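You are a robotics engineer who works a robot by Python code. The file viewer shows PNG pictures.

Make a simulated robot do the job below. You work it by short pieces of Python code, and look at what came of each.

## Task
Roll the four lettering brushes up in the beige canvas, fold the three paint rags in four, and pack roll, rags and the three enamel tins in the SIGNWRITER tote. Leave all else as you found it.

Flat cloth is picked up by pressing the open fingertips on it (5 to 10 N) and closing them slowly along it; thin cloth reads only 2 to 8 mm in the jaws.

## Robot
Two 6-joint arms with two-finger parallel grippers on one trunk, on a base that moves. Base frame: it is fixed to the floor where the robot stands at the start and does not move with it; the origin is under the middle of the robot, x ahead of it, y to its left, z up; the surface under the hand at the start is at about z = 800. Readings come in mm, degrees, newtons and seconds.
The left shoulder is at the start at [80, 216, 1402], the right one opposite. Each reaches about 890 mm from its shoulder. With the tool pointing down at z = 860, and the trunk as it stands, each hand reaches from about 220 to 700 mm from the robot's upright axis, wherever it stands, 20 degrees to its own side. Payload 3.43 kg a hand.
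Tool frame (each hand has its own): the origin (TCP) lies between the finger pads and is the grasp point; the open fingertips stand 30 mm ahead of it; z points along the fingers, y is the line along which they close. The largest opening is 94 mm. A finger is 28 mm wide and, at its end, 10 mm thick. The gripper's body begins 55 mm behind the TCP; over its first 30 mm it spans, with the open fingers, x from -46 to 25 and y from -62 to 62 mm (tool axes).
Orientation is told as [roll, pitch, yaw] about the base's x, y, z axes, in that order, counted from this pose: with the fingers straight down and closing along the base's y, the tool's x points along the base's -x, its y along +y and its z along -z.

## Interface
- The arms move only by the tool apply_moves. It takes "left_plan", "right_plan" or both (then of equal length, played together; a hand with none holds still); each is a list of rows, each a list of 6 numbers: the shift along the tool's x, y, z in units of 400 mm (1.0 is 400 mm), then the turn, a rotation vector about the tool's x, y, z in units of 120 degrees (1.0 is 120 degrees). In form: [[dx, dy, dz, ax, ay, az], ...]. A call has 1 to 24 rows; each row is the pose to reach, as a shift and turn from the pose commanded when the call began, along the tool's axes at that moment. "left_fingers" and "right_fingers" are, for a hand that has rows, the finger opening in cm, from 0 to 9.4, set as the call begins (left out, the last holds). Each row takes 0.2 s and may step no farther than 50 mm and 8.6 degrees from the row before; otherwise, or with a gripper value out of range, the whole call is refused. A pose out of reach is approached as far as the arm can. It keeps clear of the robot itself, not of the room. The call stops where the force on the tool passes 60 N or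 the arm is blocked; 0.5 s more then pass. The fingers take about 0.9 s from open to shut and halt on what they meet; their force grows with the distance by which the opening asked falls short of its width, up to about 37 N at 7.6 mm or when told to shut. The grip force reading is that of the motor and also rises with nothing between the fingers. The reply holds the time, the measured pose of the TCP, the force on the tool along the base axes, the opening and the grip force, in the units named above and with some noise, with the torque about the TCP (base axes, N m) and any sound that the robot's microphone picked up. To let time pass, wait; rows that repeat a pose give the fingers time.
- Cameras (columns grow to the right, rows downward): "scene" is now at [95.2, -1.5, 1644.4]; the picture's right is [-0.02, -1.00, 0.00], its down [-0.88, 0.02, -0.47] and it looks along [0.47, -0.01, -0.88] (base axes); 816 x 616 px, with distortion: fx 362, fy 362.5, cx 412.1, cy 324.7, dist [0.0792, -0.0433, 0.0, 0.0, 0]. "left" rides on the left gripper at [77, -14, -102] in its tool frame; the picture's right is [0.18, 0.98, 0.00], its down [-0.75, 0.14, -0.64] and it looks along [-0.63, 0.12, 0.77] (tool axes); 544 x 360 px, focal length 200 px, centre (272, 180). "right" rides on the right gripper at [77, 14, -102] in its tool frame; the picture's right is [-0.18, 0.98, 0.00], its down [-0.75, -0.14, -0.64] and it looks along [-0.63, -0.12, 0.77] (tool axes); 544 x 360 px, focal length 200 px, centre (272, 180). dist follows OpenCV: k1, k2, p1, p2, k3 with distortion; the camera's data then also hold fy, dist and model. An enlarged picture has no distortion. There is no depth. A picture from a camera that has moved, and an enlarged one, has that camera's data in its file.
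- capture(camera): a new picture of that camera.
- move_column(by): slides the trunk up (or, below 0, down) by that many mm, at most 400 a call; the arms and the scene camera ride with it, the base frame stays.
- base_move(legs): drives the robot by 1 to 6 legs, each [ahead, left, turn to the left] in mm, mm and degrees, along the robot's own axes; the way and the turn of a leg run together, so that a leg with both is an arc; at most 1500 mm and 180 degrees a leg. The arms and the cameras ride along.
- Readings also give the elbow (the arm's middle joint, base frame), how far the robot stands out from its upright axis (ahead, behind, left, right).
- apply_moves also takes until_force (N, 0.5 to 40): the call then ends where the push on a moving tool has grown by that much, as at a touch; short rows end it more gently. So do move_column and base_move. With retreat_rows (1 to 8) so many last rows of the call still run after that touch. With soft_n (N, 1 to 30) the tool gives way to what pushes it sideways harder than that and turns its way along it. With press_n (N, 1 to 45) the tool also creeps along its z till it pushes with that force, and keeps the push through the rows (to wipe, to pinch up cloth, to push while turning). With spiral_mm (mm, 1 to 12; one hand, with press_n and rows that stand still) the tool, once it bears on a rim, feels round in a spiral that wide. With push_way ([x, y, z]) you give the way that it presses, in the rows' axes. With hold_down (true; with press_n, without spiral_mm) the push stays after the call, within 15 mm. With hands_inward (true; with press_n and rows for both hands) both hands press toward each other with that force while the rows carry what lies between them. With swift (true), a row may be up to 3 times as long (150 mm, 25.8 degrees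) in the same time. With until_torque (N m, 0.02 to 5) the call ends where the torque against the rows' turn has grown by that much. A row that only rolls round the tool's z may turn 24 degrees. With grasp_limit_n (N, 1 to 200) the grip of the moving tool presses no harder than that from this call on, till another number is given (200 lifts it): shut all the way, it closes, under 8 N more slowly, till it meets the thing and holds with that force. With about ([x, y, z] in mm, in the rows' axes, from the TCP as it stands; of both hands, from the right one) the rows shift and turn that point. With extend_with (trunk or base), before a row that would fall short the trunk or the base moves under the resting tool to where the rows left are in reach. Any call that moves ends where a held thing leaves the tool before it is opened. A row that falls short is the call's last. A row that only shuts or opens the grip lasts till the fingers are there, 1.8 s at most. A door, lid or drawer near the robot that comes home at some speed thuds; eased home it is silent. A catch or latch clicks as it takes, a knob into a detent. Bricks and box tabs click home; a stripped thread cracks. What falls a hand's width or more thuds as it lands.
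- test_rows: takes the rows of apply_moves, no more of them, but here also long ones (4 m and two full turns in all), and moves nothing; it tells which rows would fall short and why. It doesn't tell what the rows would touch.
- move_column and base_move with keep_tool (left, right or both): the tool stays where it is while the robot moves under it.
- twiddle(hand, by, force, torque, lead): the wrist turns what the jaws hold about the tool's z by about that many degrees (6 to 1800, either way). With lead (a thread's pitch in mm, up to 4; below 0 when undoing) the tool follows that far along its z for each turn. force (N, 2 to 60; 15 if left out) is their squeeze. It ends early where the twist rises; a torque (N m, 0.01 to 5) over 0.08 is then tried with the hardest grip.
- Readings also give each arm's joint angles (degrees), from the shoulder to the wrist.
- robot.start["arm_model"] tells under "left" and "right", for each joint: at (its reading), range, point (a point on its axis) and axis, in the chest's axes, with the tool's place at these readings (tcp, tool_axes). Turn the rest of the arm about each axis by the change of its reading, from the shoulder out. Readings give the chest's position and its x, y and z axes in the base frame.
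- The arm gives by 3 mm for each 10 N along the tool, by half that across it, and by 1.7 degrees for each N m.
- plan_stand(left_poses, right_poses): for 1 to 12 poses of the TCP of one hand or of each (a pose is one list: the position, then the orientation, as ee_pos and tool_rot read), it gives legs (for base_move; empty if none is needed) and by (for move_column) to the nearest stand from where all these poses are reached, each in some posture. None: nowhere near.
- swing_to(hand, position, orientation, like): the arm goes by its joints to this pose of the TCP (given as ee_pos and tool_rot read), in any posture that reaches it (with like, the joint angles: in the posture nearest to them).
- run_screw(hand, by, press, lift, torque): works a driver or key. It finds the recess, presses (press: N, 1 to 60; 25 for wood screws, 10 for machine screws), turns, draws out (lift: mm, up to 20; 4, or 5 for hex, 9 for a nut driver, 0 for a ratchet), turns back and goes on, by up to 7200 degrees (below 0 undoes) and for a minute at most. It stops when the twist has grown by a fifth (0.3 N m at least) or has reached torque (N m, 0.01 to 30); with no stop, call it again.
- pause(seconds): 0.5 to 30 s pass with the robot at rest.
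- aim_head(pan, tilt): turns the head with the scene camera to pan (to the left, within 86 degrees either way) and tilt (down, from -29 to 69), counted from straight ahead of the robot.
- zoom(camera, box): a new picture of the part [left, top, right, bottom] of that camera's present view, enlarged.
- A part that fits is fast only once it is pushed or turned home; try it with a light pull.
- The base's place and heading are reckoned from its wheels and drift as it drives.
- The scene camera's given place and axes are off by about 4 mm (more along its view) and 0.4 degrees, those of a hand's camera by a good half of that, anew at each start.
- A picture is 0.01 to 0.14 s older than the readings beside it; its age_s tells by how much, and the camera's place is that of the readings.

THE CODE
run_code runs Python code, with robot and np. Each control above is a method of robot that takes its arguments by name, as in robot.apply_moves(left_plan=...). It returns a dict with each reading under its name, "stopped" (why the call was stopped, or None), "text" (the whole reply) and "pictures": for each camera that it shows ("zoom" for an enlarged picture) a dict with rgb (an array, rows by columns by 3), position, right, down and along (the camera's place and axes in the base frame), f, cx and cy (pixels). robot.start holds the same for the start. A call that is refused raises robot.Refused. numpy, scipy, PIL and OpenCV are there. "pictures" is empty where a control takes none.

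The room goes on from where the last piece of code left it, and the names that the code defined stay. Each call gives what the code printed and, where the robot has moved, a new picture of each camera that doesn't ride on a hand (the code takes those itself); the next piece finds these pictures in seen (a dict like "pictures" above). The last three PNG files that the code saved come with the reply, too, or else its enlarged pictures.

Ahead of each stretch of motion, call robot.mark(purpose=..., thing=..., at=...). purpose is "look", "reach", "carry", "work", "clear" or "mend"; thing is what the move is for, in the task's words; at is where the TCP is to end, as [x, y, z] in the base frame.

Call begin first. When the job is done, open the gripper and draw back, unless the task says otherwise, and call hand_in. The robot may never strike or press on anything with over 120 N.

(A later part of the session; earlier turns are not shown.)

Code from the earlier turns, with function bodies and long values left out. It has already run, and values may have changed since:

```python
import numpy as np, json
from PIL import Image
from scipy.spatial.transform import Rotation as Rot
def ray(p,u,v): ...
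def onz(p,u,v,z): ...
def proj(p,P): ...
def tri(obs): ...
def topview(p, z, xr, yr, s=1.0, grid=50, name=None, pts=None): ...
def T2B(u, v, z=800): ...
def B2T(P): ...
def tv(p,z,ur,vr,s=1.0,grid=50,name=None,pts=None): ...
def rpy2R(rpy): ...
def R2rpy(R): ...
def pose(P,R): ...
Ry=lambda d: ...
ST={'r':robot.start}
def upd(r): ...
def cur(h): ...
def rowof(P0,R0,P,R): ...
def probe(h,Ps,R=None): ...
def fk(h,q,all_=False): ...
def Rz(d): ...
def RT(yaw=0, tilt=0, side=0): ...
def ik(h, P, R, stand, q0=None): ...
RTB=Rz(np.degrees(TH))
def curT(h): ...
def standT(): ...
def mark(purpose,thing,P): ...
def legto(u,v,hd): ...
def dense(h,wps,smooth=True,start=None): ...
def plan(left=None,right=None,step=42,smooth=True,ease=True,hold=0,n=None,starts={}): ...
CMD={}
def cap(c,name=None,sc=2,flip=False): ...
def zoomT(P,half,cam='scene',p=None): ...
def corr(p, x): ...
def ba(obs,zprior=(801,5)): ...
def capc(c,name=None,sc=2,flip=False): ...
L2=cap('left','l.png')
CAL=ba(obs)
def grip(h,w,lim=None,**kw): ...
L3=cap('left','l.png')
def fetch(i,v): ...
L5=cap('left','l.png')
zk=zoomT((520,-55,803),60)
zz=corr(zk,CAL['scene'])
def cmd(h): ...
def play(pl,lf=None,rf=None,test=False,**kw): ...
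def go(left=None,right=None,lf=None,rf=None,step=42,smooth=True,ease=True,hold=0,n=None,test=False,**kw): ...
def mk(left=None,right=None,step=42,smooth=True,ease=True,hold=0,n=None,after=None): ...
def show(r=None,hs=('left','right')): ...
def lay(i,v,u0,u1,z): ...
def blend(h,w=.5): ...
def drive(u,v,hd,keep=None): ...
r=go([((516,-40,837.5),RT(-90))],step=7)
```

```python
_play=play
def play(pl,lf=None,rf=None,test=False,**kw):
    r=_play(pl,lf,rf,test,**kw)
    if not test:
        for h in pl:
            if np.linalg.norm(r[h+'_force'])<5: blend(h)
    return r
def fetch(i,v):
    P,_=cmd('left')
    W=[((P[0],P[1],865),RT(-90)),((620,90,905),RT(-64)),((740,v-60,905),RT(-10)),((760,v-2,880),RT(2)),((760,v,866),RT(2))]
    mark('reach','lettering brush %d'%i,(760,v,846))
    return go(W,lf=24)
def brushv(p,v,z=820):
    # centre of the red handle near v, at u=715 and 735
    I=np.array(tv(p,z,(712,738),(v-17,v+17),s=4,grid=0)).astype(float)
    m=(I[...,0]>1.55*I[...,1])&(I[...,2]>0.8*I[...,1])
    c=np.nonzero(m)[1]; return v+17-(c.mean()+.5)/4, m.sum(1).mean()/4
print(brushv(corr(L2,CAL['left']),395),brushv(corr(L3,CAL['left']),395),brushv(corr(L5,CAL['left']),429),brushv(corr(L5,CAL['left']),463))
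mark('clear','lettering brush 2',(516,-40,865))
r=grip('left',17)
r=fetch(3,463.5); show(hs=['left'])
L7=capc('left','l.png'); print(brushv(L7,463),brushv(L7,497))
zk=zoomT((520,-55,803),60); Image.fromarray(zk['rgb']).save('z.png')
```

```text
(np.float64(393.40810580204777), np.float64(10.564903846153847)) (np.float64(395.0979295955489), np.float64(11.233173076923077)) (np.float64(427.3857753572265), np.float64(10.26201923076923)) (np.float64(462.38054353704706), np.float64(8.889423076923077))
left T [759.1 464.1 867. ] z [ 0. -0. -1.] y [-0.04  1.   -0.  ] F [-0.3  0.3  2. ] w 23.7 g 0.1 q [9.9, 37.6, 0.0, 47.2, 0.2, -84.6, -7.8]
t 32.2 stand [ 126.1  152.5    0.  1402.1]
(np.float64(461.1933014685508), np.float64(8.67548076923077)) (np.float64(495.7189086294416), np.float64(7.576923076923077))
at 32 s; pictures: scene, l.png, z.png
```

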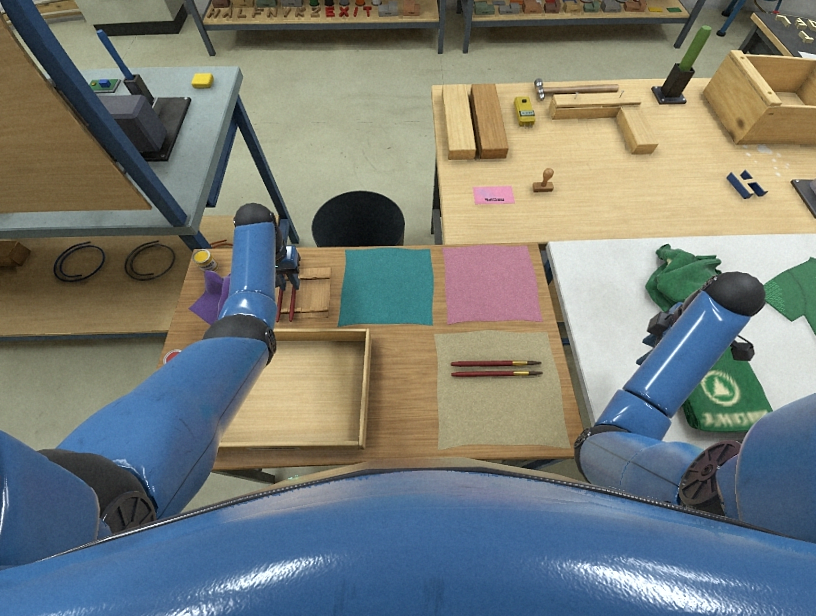

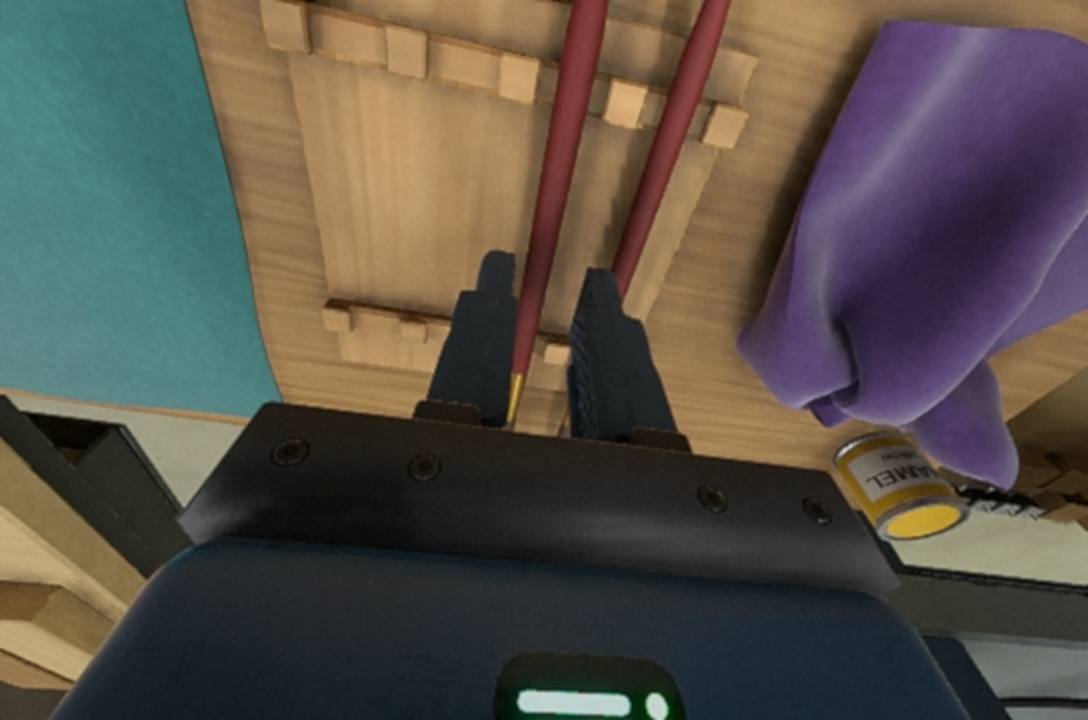

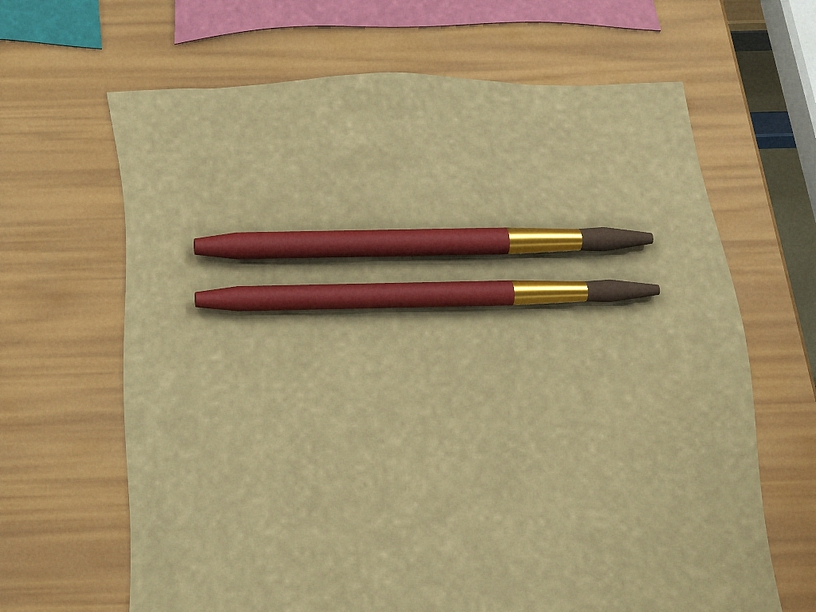

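```python
def lay(i,v,u0,u1,z):
    W=[((760,v-2,885),RT(2)),((735,v-100,915),RT(-18)),((600,60,905),RT(-72)),((u0+1,-38,868),RT(-90)),((u0,-40,852),RT(-90))]
    mark('carry','lettering brush %d'%i,(u1,-40,z))
    r=go(W)
    if r['stopped']: return r
    return go([((u0,-40,z+2),RT(-90)),((u1,-40,z),RT(-90))],step=5,ease=False)
r=go([((760,462.5,846),RT(2))],step=8); r=grip('left',0,18); show(hs=['left'])
if 7<r['left_width']<14:
    r=lay(3,462.5,491,506,835.8); show(hs=['left'])
    L8=cap('left','l.png')
    if not r['stopped'] and abs(curT('left')[0][2]-836)<2.5:
        mark('clear','lettering brush 3',(506,-40,865))
        r=grip('left',15)
        r=fetch(4,497); show(hs=['left'])
        L9=capc('left'); print(brushv(L9,497))
zk=zoomT((520,-55,803),60); Image.fromarray(zk['rgb']).save('z.png')
```

```text
left T [760.1 461.8 845.9] z [-0.01 -0.   -1.  ] y [-0.04  1.   -0.  ] F [-1.2  1.   3.3] w 9.6 g 19.6 q [9.6, 39.9, 0.0, 39.1, 0.0, -79.3, -7.6]
t 34.4 stand [ 126.2  152.5    0.  1402.1]
left T [505.7 -39.6 835.9] z [ 0.  0. -1.] y [ 1. -0.  0.] F [-0.9 -0.6  1.2] w 9.6 g 19.3 q [-53.5, 25.8, 0.0, 61.6, 0.0, -87.4, -36.7]
t 40.6 stand [ 126.2  152.5    0.  1402.1]
left T [760.1 496.4 867.5] z [-0.  0. -1.] y [-0.03  1.    0.  ] F [-1.7  0.9  1.2] w 23.6 g 0.1 q [12.9, 40.0, 0.0, 43.0, -0.2, -83.1, -10.9]
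t 45.7 stand [ 126.1  152.5    0.  1402.1]
(np.float64(495.38939873417723), np.float64(7.596153846153846))
at 46 s; pictures: scene, l.png, z.png
```

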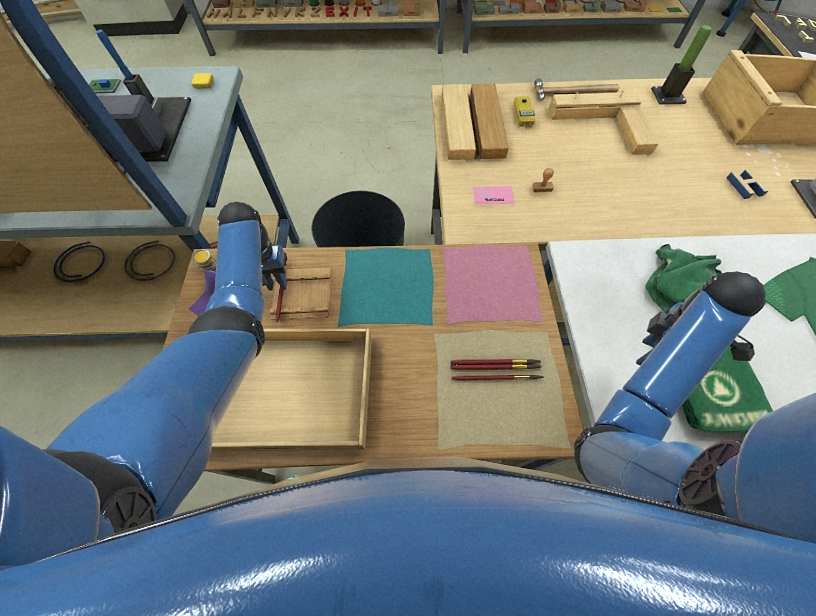

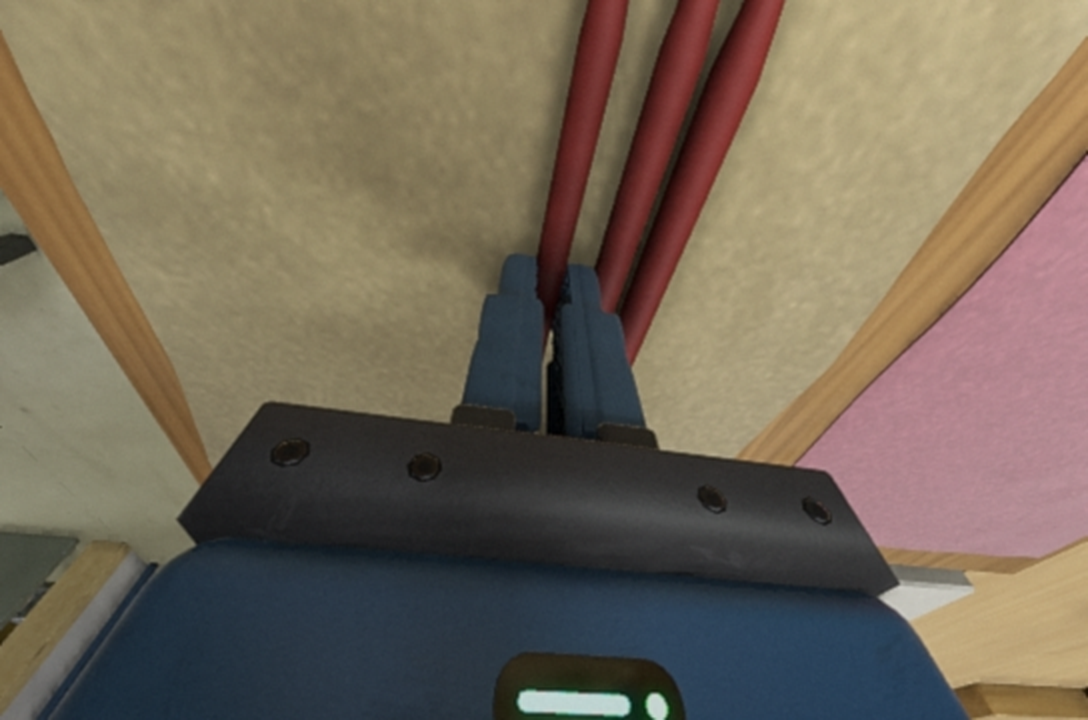

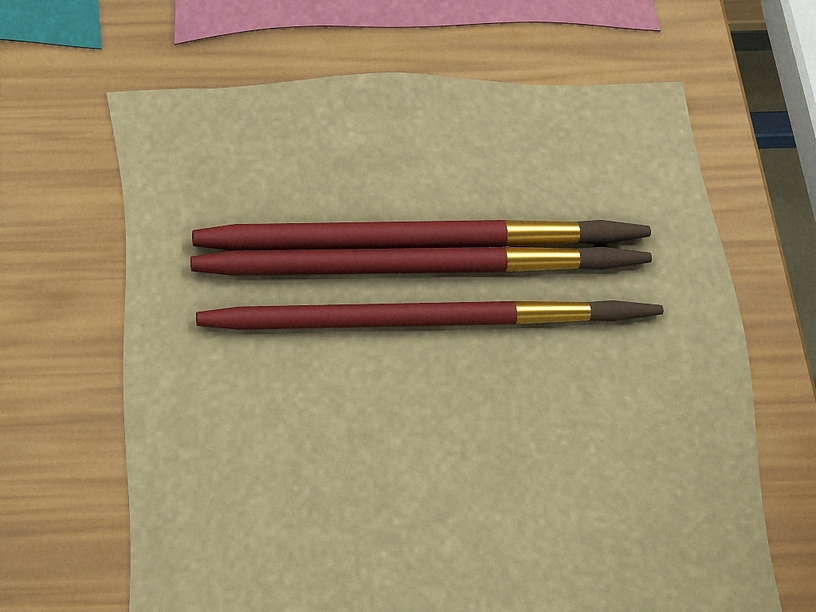

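```python
r=go([((760,496.7,846),RT(2))],step=8); r=grip('left',0,18); show(hs=['left'])
o=go([((735,400,915),RT(-18)),((600,60,905),RT(-72)),((481,-38,868),RT(-90)),((480,-40,836),RT(-90))],test=True)
if 6<r['left_width']<14 and 'every row' in o['text']:
    r=lay(4,496.7,480,494,835.8); show(hs=['left'])
    L8=cap('left','l.png')
```

```text
left T [760.5 496.7 845.9] z [ 0.01  0.   -1.  ] y [-0.03  1.    0.  ] F [-0.3  1.   1.8] w 8.5 g 20.9 q [13.0, 41.6, 0.0, 35.9, -0.1, -77.2, -11.0]
t 48.1 stand [ 126.2  152.5    0.  1402.1]
test 19 every row is in reach
left T [494.6 -39.6 835.5] z [ 0. -0. -1.] y [1. 0. 0.] F [-1.4 -0.2  2.1] w 8.5 g 20.7 q [-54.5, 24.5, 0.0, 63.8, 0.1, -88.1, -35.6]
t 54.1 stand [ 126.2  152.5    0.  1402.1]
at 54 s; pictures: scene, l.png
```

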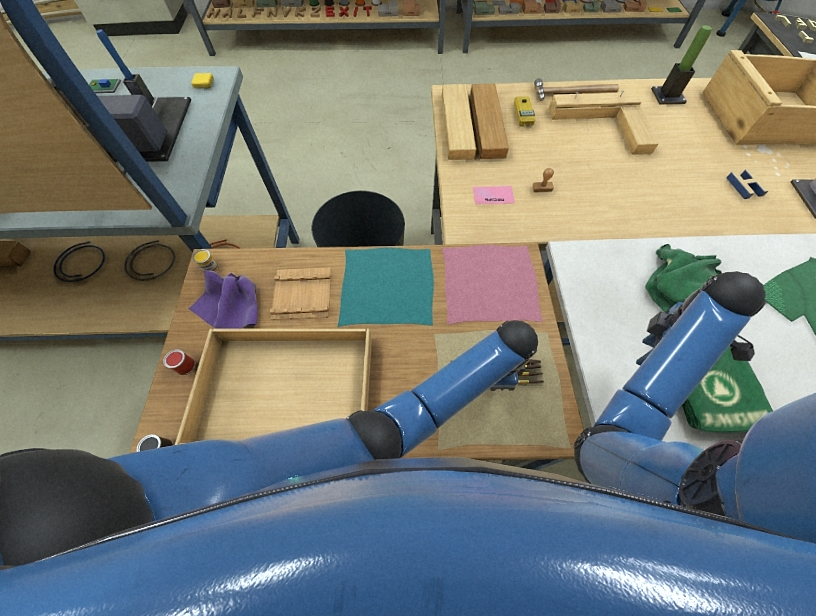

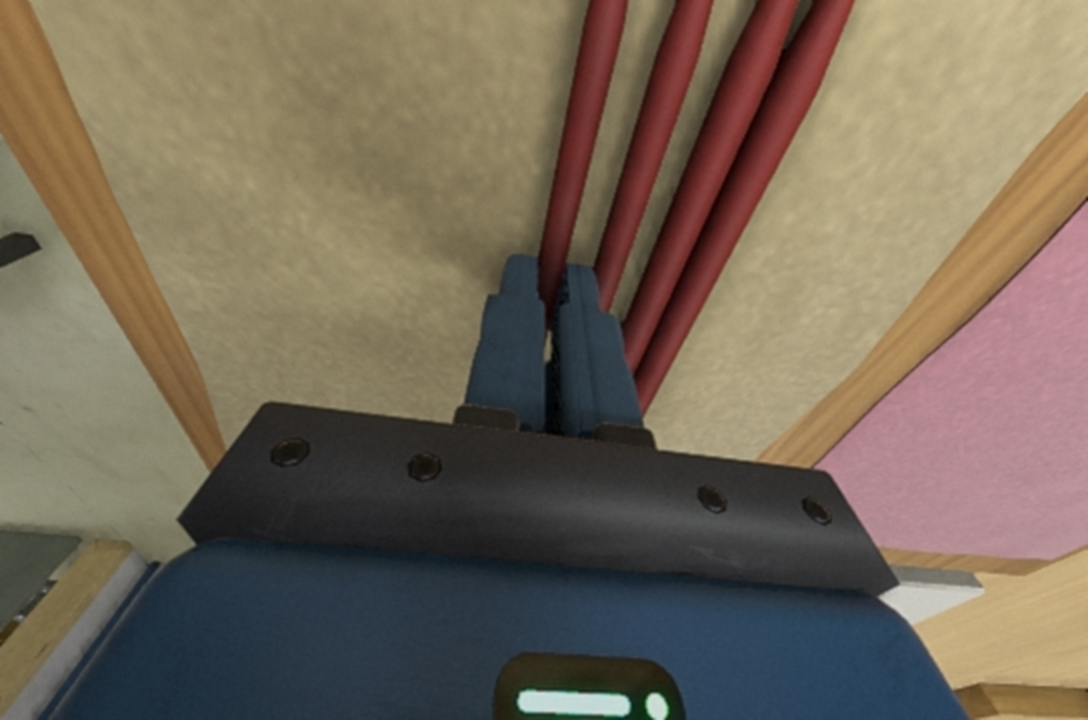

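```python
mark('clear','lettering brush 4',(530,-20,890))
r=grip('left',15)
r=go([((494,-40,865),RT(-90)),((530,-20,890),RT(-90))],step=20)
mark('reach','beige canvas',(530,-20,890))
r=drive(55,-55,0,keep='both'); show(); print(r['stands out'])
S3=capc('scene'); L10=capc('left','l.png'); R10=capc('right','r.png')
```

```text
left T [529.5 -19.  890.2] z [ 0. -0. -1.] y [ 1.  0. -0.] F [-0.3 -0.2  0.5] w 14.5 g 0.0 q [-24.3, 13.1, 0.0, 90.3, 0.2, -103.4, -65.7]
right T [ 519.2 -349.6  940.3] z [ 0. -0. -1.] y [-0.87  0.5  -0.  ] F [-1.2 -1.7 -1.7] w 44.7 g 0.0 q [11.5, 8.2, 0.0, 106.1, -0.2, -114.1, -71.3]
t 61.4 stand [ 5.4400e+01 -5.4700e+01  3.0000e-01  1.4021e+03]
[530.0, 410.0, 330.0, 380.0]
at 61 s; pictures: scene, l.png, r.png
```

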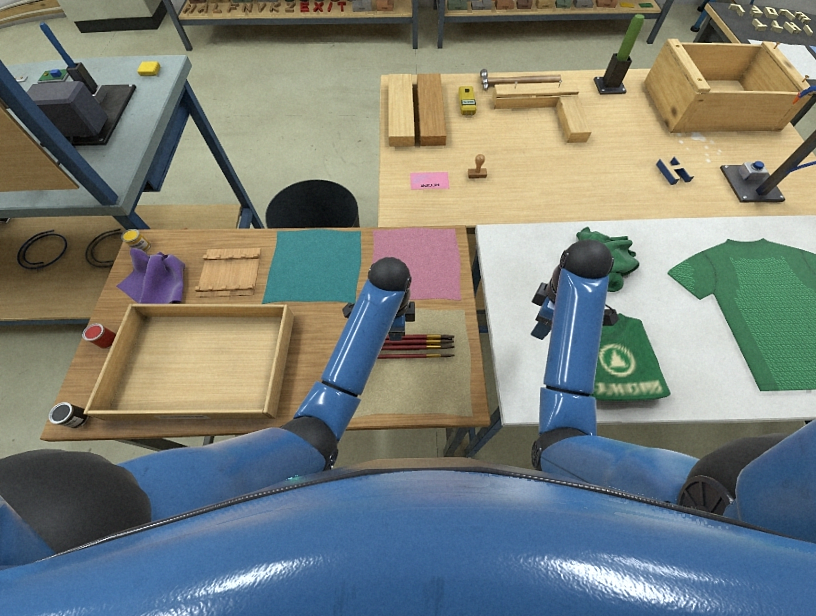

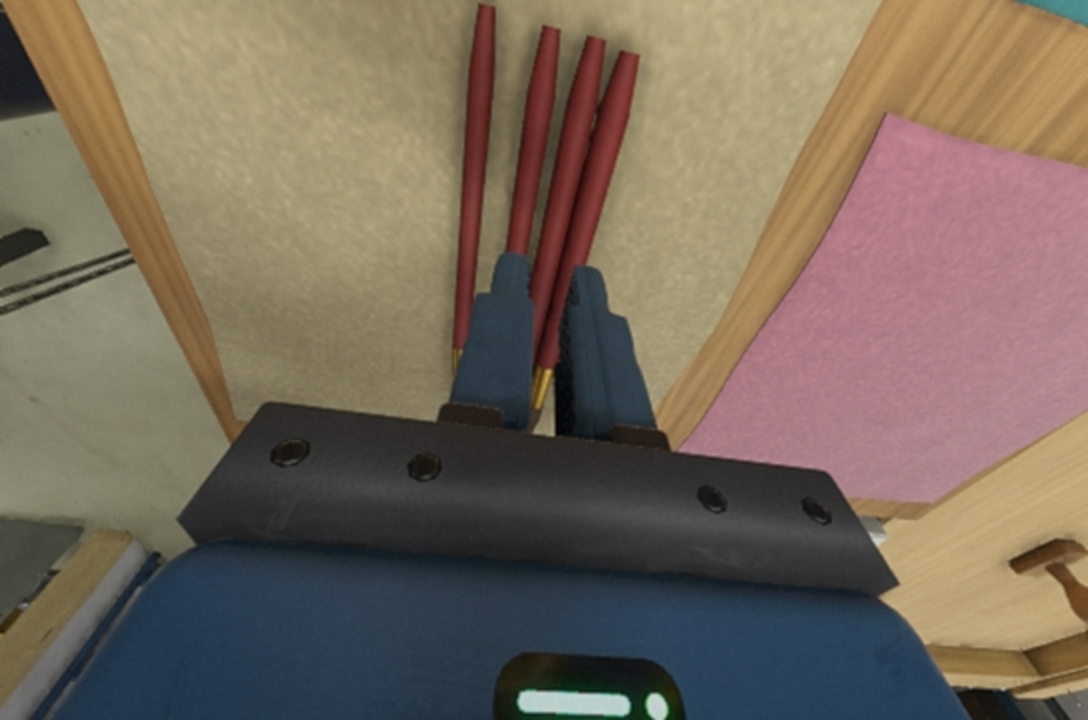

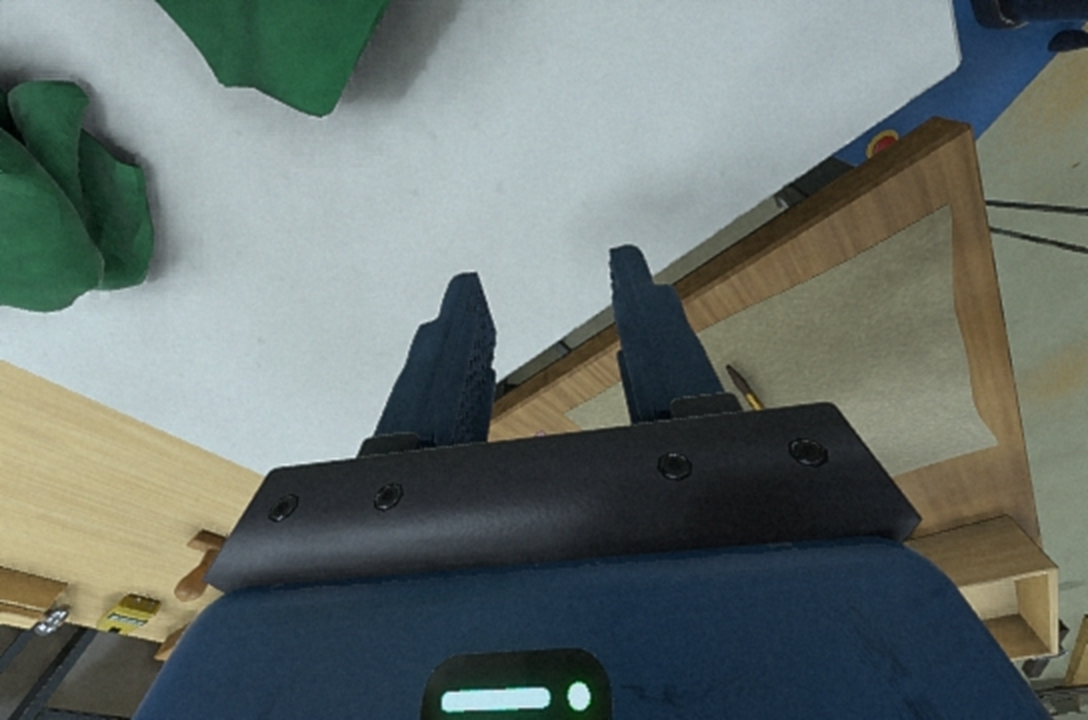

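```python
s=standT()
for z in (200,300,400):
    print(z,[(B2T(onz(R10,a/2,b/2,z))[:2]-s[:2]).round(0) for a,b in ((978,138),(1020,95),(1055,55),(832,155),(884,143))])
tv(L10,802,(330,720),(-240,120),s=2.4,grid=20,name='t.png')
def TIP(u,v,z,R): return (np.array([u,v,z],float)-R[:,2]*30,R)
def both(u,z,tilt,vl=15,vr=-125):
    return TIP(u,vl,z,RT(-90,tilt)),TIP(u,vr,z,RT(90,tilt))
def go2(ws,**kw):
    return go([w[0] for w in ws],[w[1] for w in ws],**kw)
go2([both(612,850,0),both(612,802,0),both(580,860,30),both(500,830,60),both(490,820,75)],test=True)
go2([both(612,850,0),both(520,802,-20),both(520,820,30),both(500,830,60),both(490,820,80)],test=True)
go2([both(612,850,0),both(450,802,-20),both(450,820,30),both(450,830,60),both(450,820,80)],test=True)
```

```text
200 [array([-88., 290.]), array([-153.,  257.]), array([-201.,  225.]), array([125., 143.]), array([ 45., 185.])]
300 [array([-29., 213.]), array([-85., 184.]), array([-128.,  156.]), array([160.,  84.]), array([ 89., 121.])]
400 [array([ 31., 136.]), array([-18., 111.]), array([-55.,  87.]), array([194.,  24.]), array([133.,  56.])]
test 23 every row is in reach
test 31 every row is in reach
test 32 every row is in reach
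at 61 s; pictures: scene, t.png
```

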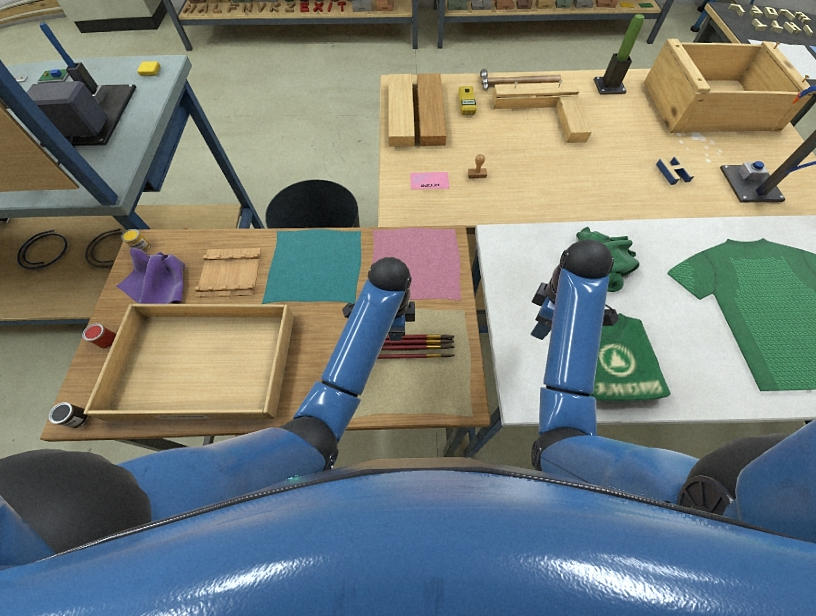

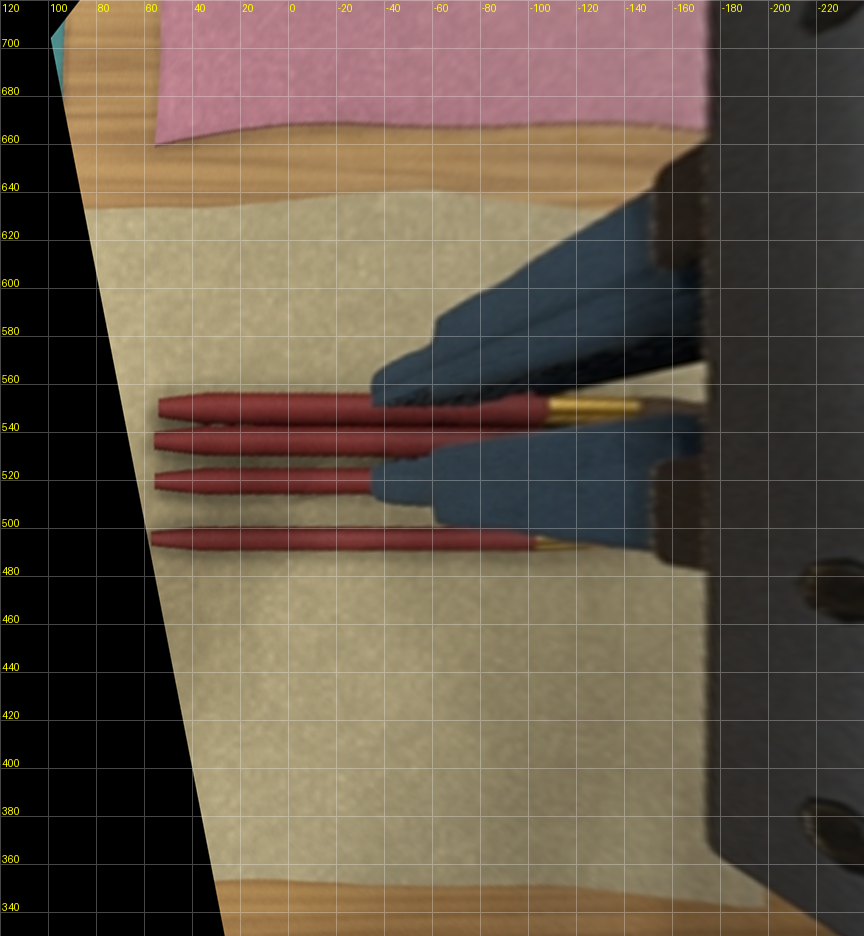

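```python
VL,VR=15,-120
def both(u,z,tilt,vl=None,vr=None):
    return TIP(u,VL if vl is None else vl,z,RT(-90,tilt)),TIP(u,VR if vr is None else vr,z,RT(90,tilt))
Lw=[TIP(585,10,850,RT(-90)),TIP(608,VL,830,RT(-90)),TIP(609,VL,814,RT(-90))]
Rw=[TIP(585,-190,865,RT(82)),TIP(608,VR-3,832,RT(90)),TIP(609,VR,814,RT(90))]
o=go(Lw,Rw,test=True)
mark('reach','beige canvas',(609,VL,833))
r=go(Lw,Rw,lf=42,rf=42); show()
L11=capc('left','l.png'); R11=capc('right','r.png')
a=tv(L11,802,(520,700),(-80,120),s=3,grid=20); b=tv(R11,802,(520,700),(-230,-30),s=3,grid=20)
def hcat(ims,name):
    I=Image.new('RGB',(sum(i.width for i in ims),max(i.height for i in ims))); x=0
    for i in ims: I.paste(i,(x,0)); x+=i.width
    I.save(name)
hcat([a,b],'t.png')
```

```text
test 8 every row is in reach
left T [609.4  14.5 844.2] z [-0. -0. -1.] y [ 1.  0. -0.] F [-1.1  0.8  2. ] w 41.5 g 0.2 q [-17.0, 24.0, 0.0, 66.0, 0.2, -90.0, -73.0]
right T [ 609.1 -120.4  843.9] z [ 0.  0. -1.] y [-1. -0. -0.] F [-0.3 -0.3 -0.1] w 41.7 g 0.1 q [-17.5, 24.0, 0.0, 66.0, -0.1, -89.9, -72.3]
t 63.5 stand [ 5.4400e+01 -5.4700e+01  3.0000e-01  1.4021e+03]
at 63 s; pictures: scene, l.png, r.png, t.png
```

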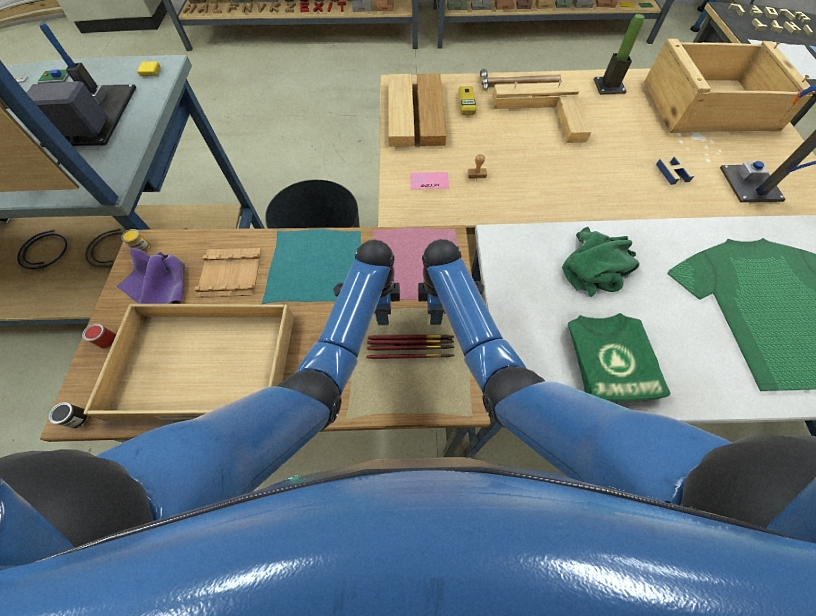

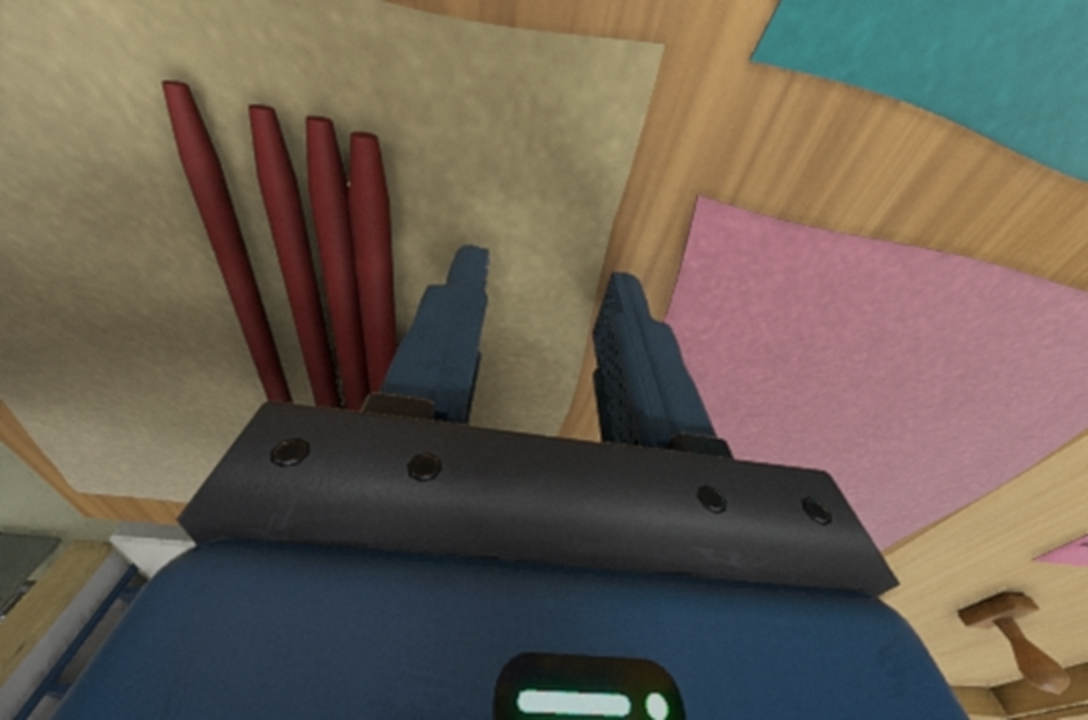

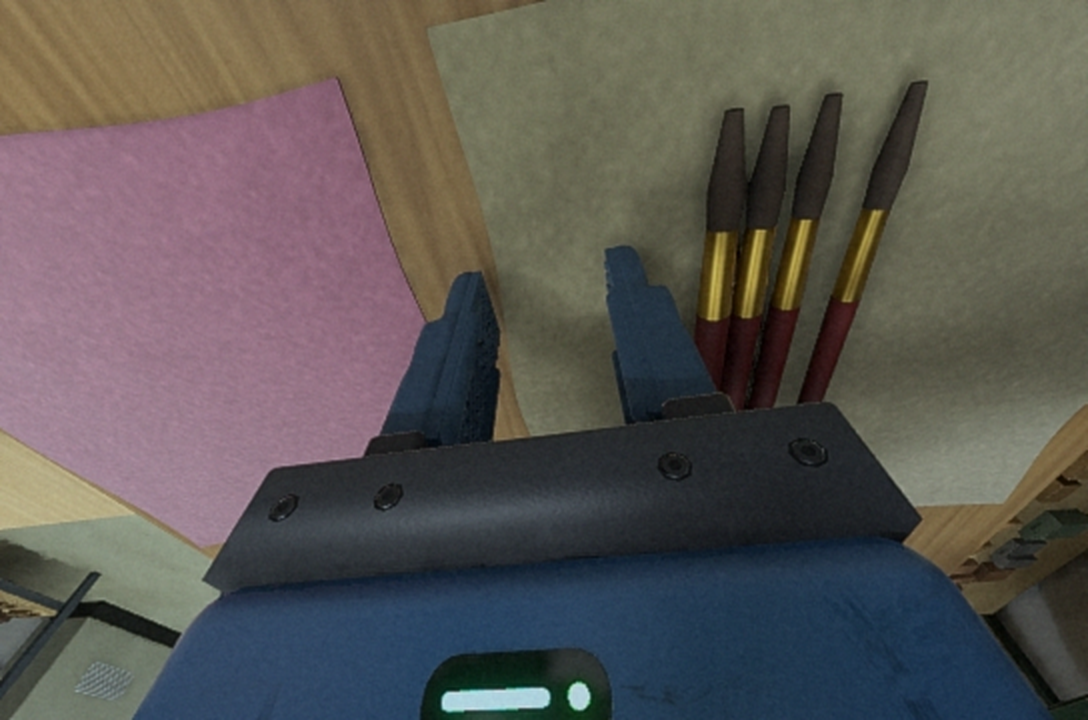

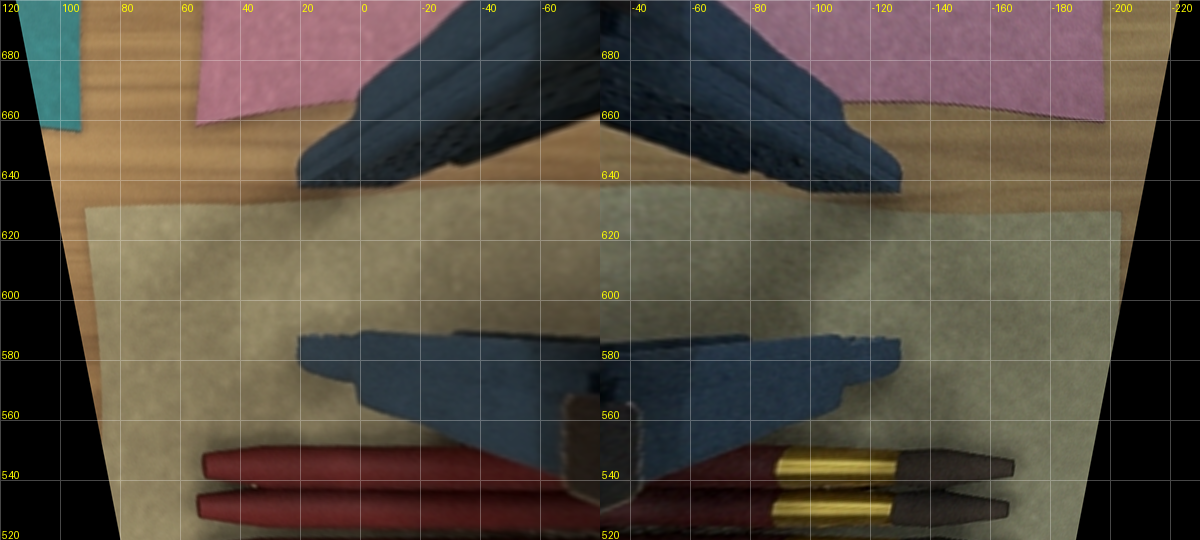

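```python
def press(hs,N=7,rows=4,w=None,lim=None,shift=None,**kw):
    a={}
    for h in hs:
        if shift is None: a[h+'_plan']=[[0]*6]*rows
        else:
            P,R=curT(h); a[h+'_plan']=[rowof(P,R,P+np.array(s,float),R) for s in shift[h]]
        if w is not None: a[h+'_fingers']=w/10
        CMD[h]=None
    if lim: a['grasp_limit_n']=lim
    r=upd(robot.apply_moves(**a,press_n=N,**kw))
    if r['stopped']: print('STOPPED',r['stopped'])
    return r
LR=('left','right')
mark('work','beige canvas',(607,VL,832))
r=go([TIP(607,VL,805,RT(-90))],[TIP(605,VR,805,RT(90))],n=2)
r=press(LR,7,4); show()
r=press(LR,7,7,w=0,lim=7); show()
L12=capc('left','l.png'); R12=capc('right','r.png')
zk=zoomT((560,-55,803),60); Image.fromarray(zk['rgb']).save('z.png')
```

```text
left T [606.3  15.7 831.1] z [ 0. -0. -1.] y [ 1.  0. -0.] F [-0.5  1.1  4. ] w 41.5 g 0.2 q [-17.0, 23.8, 0.0, 64.0, 0.2, -87.7, -73.1]
right T [ 605.1 -120.   831. ] z [ 0.  0. -1.] y [-1. -0. -0.] F [-0.8 -1.5  6.4] w 41.7 g 0.1 q [-17.6, 23.7, 0.0, 64.1, 0.0, -87.6, -72.2]
t 65.2 stand [ 5.4400e+01 -5.4700e+01  3.0000e-01  1.4022e+03]
left T [606.   15.2 831. ] z [ 0.01  0.   -1.  ] y [1.   0.   0.01] F [0.2 0.7 7.4] w 7.9 g 18.6 q [-17.1, 23.7, 0.0, 63.9, -0.1, -87.3, -72.9]
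right T [ 605.  -119.3  831.1] z [ 0.  0. -1.] y [-1. -0. -0.] F [-1.6 -1.4  7.1] w 6.8 g 8.2 q [-17.7, 23.8, 0.0, 63.8, 0.0, -87.4, -72.3]
t 69.8 stand [ 5.4400e+01 -5.4700e+01  3.0000e-01  1.4022e+03]
at 70 s; pictures: scene, l.png, r.png, z.png
```

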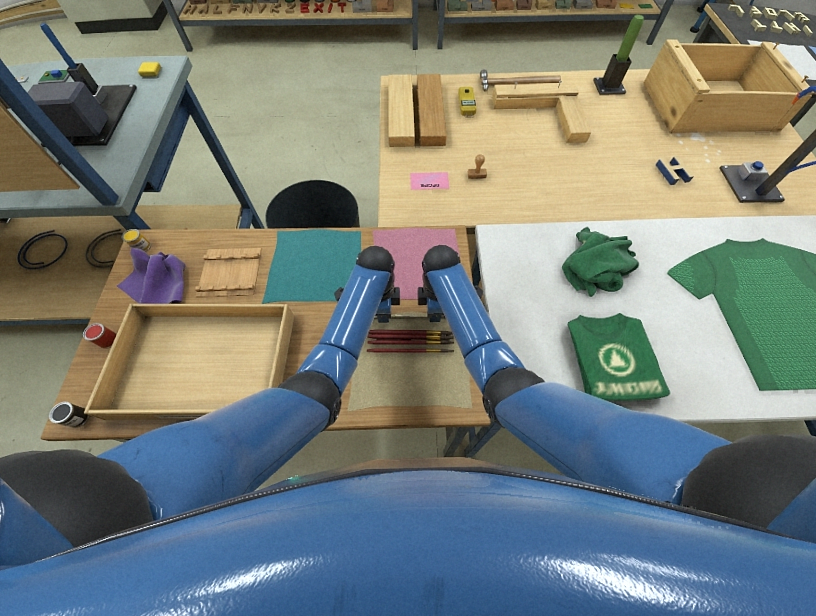

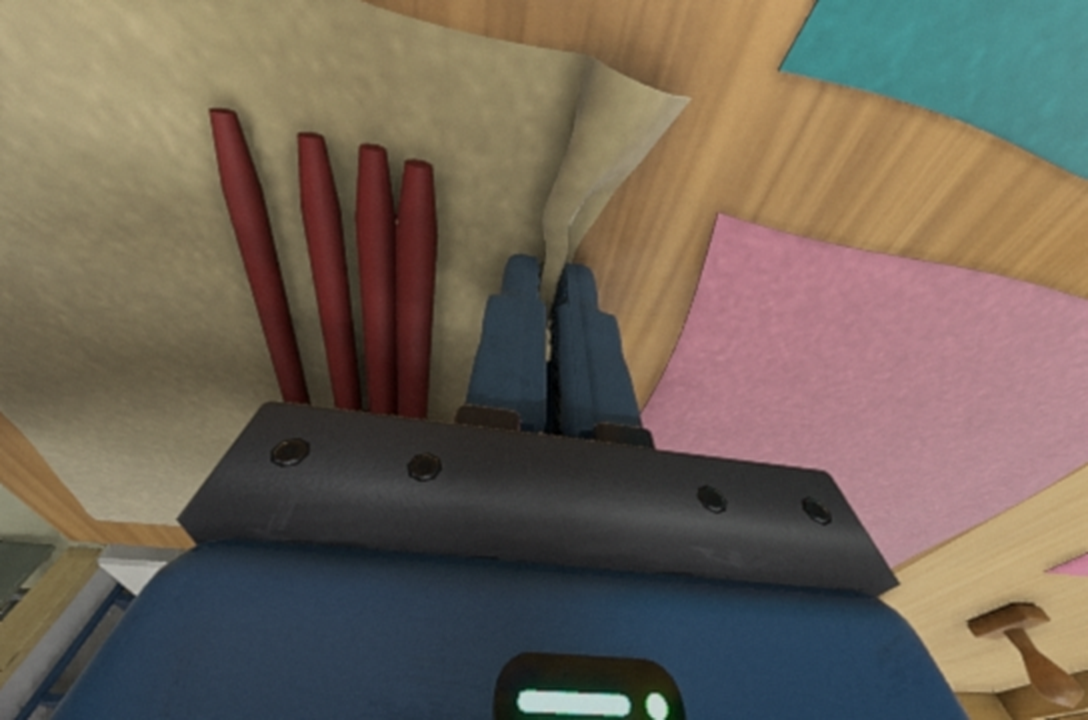

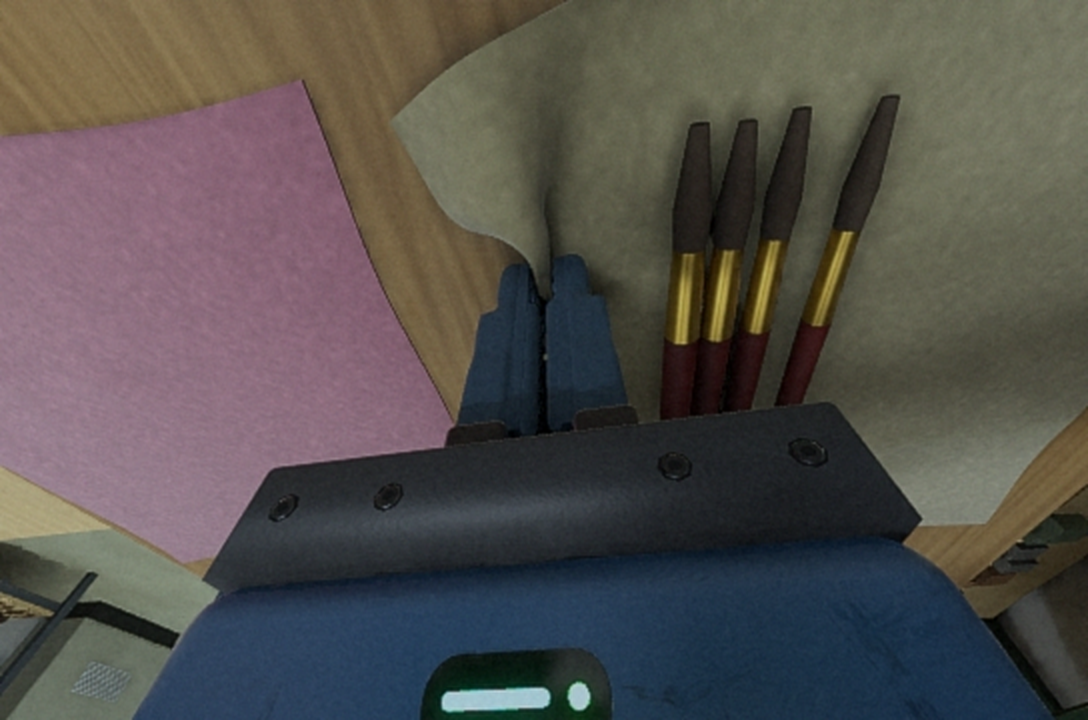

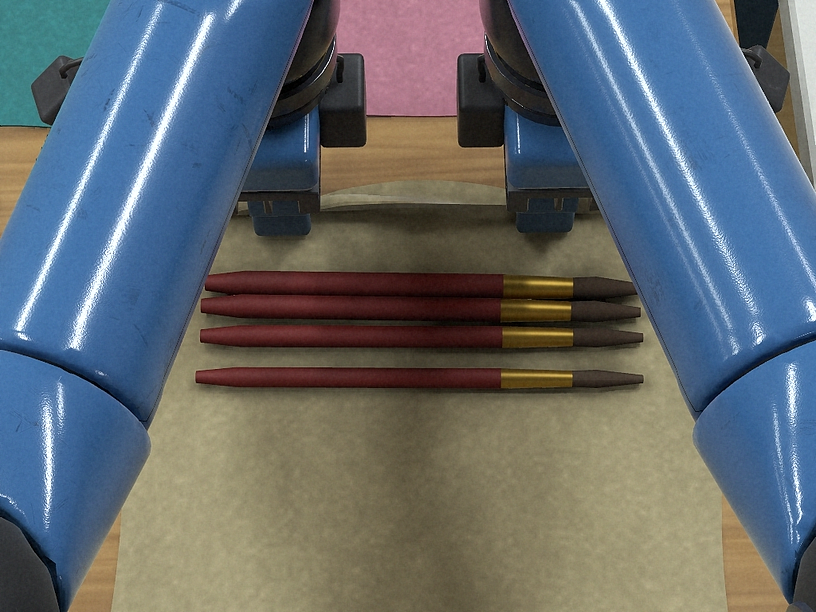

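```python
VL,VR=15.2,-119.5
mark('work','beige canvas',(506,VL,847))
ws=[both(604,820,6),both(591,839,22),both(568,846,40),both(546,840,53),both(532,832,57)]
r=go2(ws,step=22,lf=0,rf=0,grasp_limit_n=20); show()
L12=capc('left','l.png'); R12=capc('right','r.png')
zk=zoomT((540,-55,803),60); Image.fromarray(zk['rgb']).save('z.png')
```

```text
left T [507.1  15.8 846. ] z [ 0.83 -0.   -0.55] y [ 0.55 -0.    0.83] F [-2.1  1.   1.7] w 7.6 g 17.6 q [-35.2, -15.2, 0.0, 96.6, -47.1, -40.5, -29.8]
right T [ 507.  -119.7  845. ] z [ 0.84 -0.   -0.55] y [-0.55 -0.   -0.84] F [-0.1 -0.1  1.7] w 1.9 g 19.1 q [-36.8, -14.5, 0.0, 95.8, -49.0, -42.1, -27.2]
t 73.3 stand [ 5.4400e+01 -5.4700e+01  3.0000e-01  1.4021e+03]
at 74 s; pictures: scene, l.png, r.png, z.png
```

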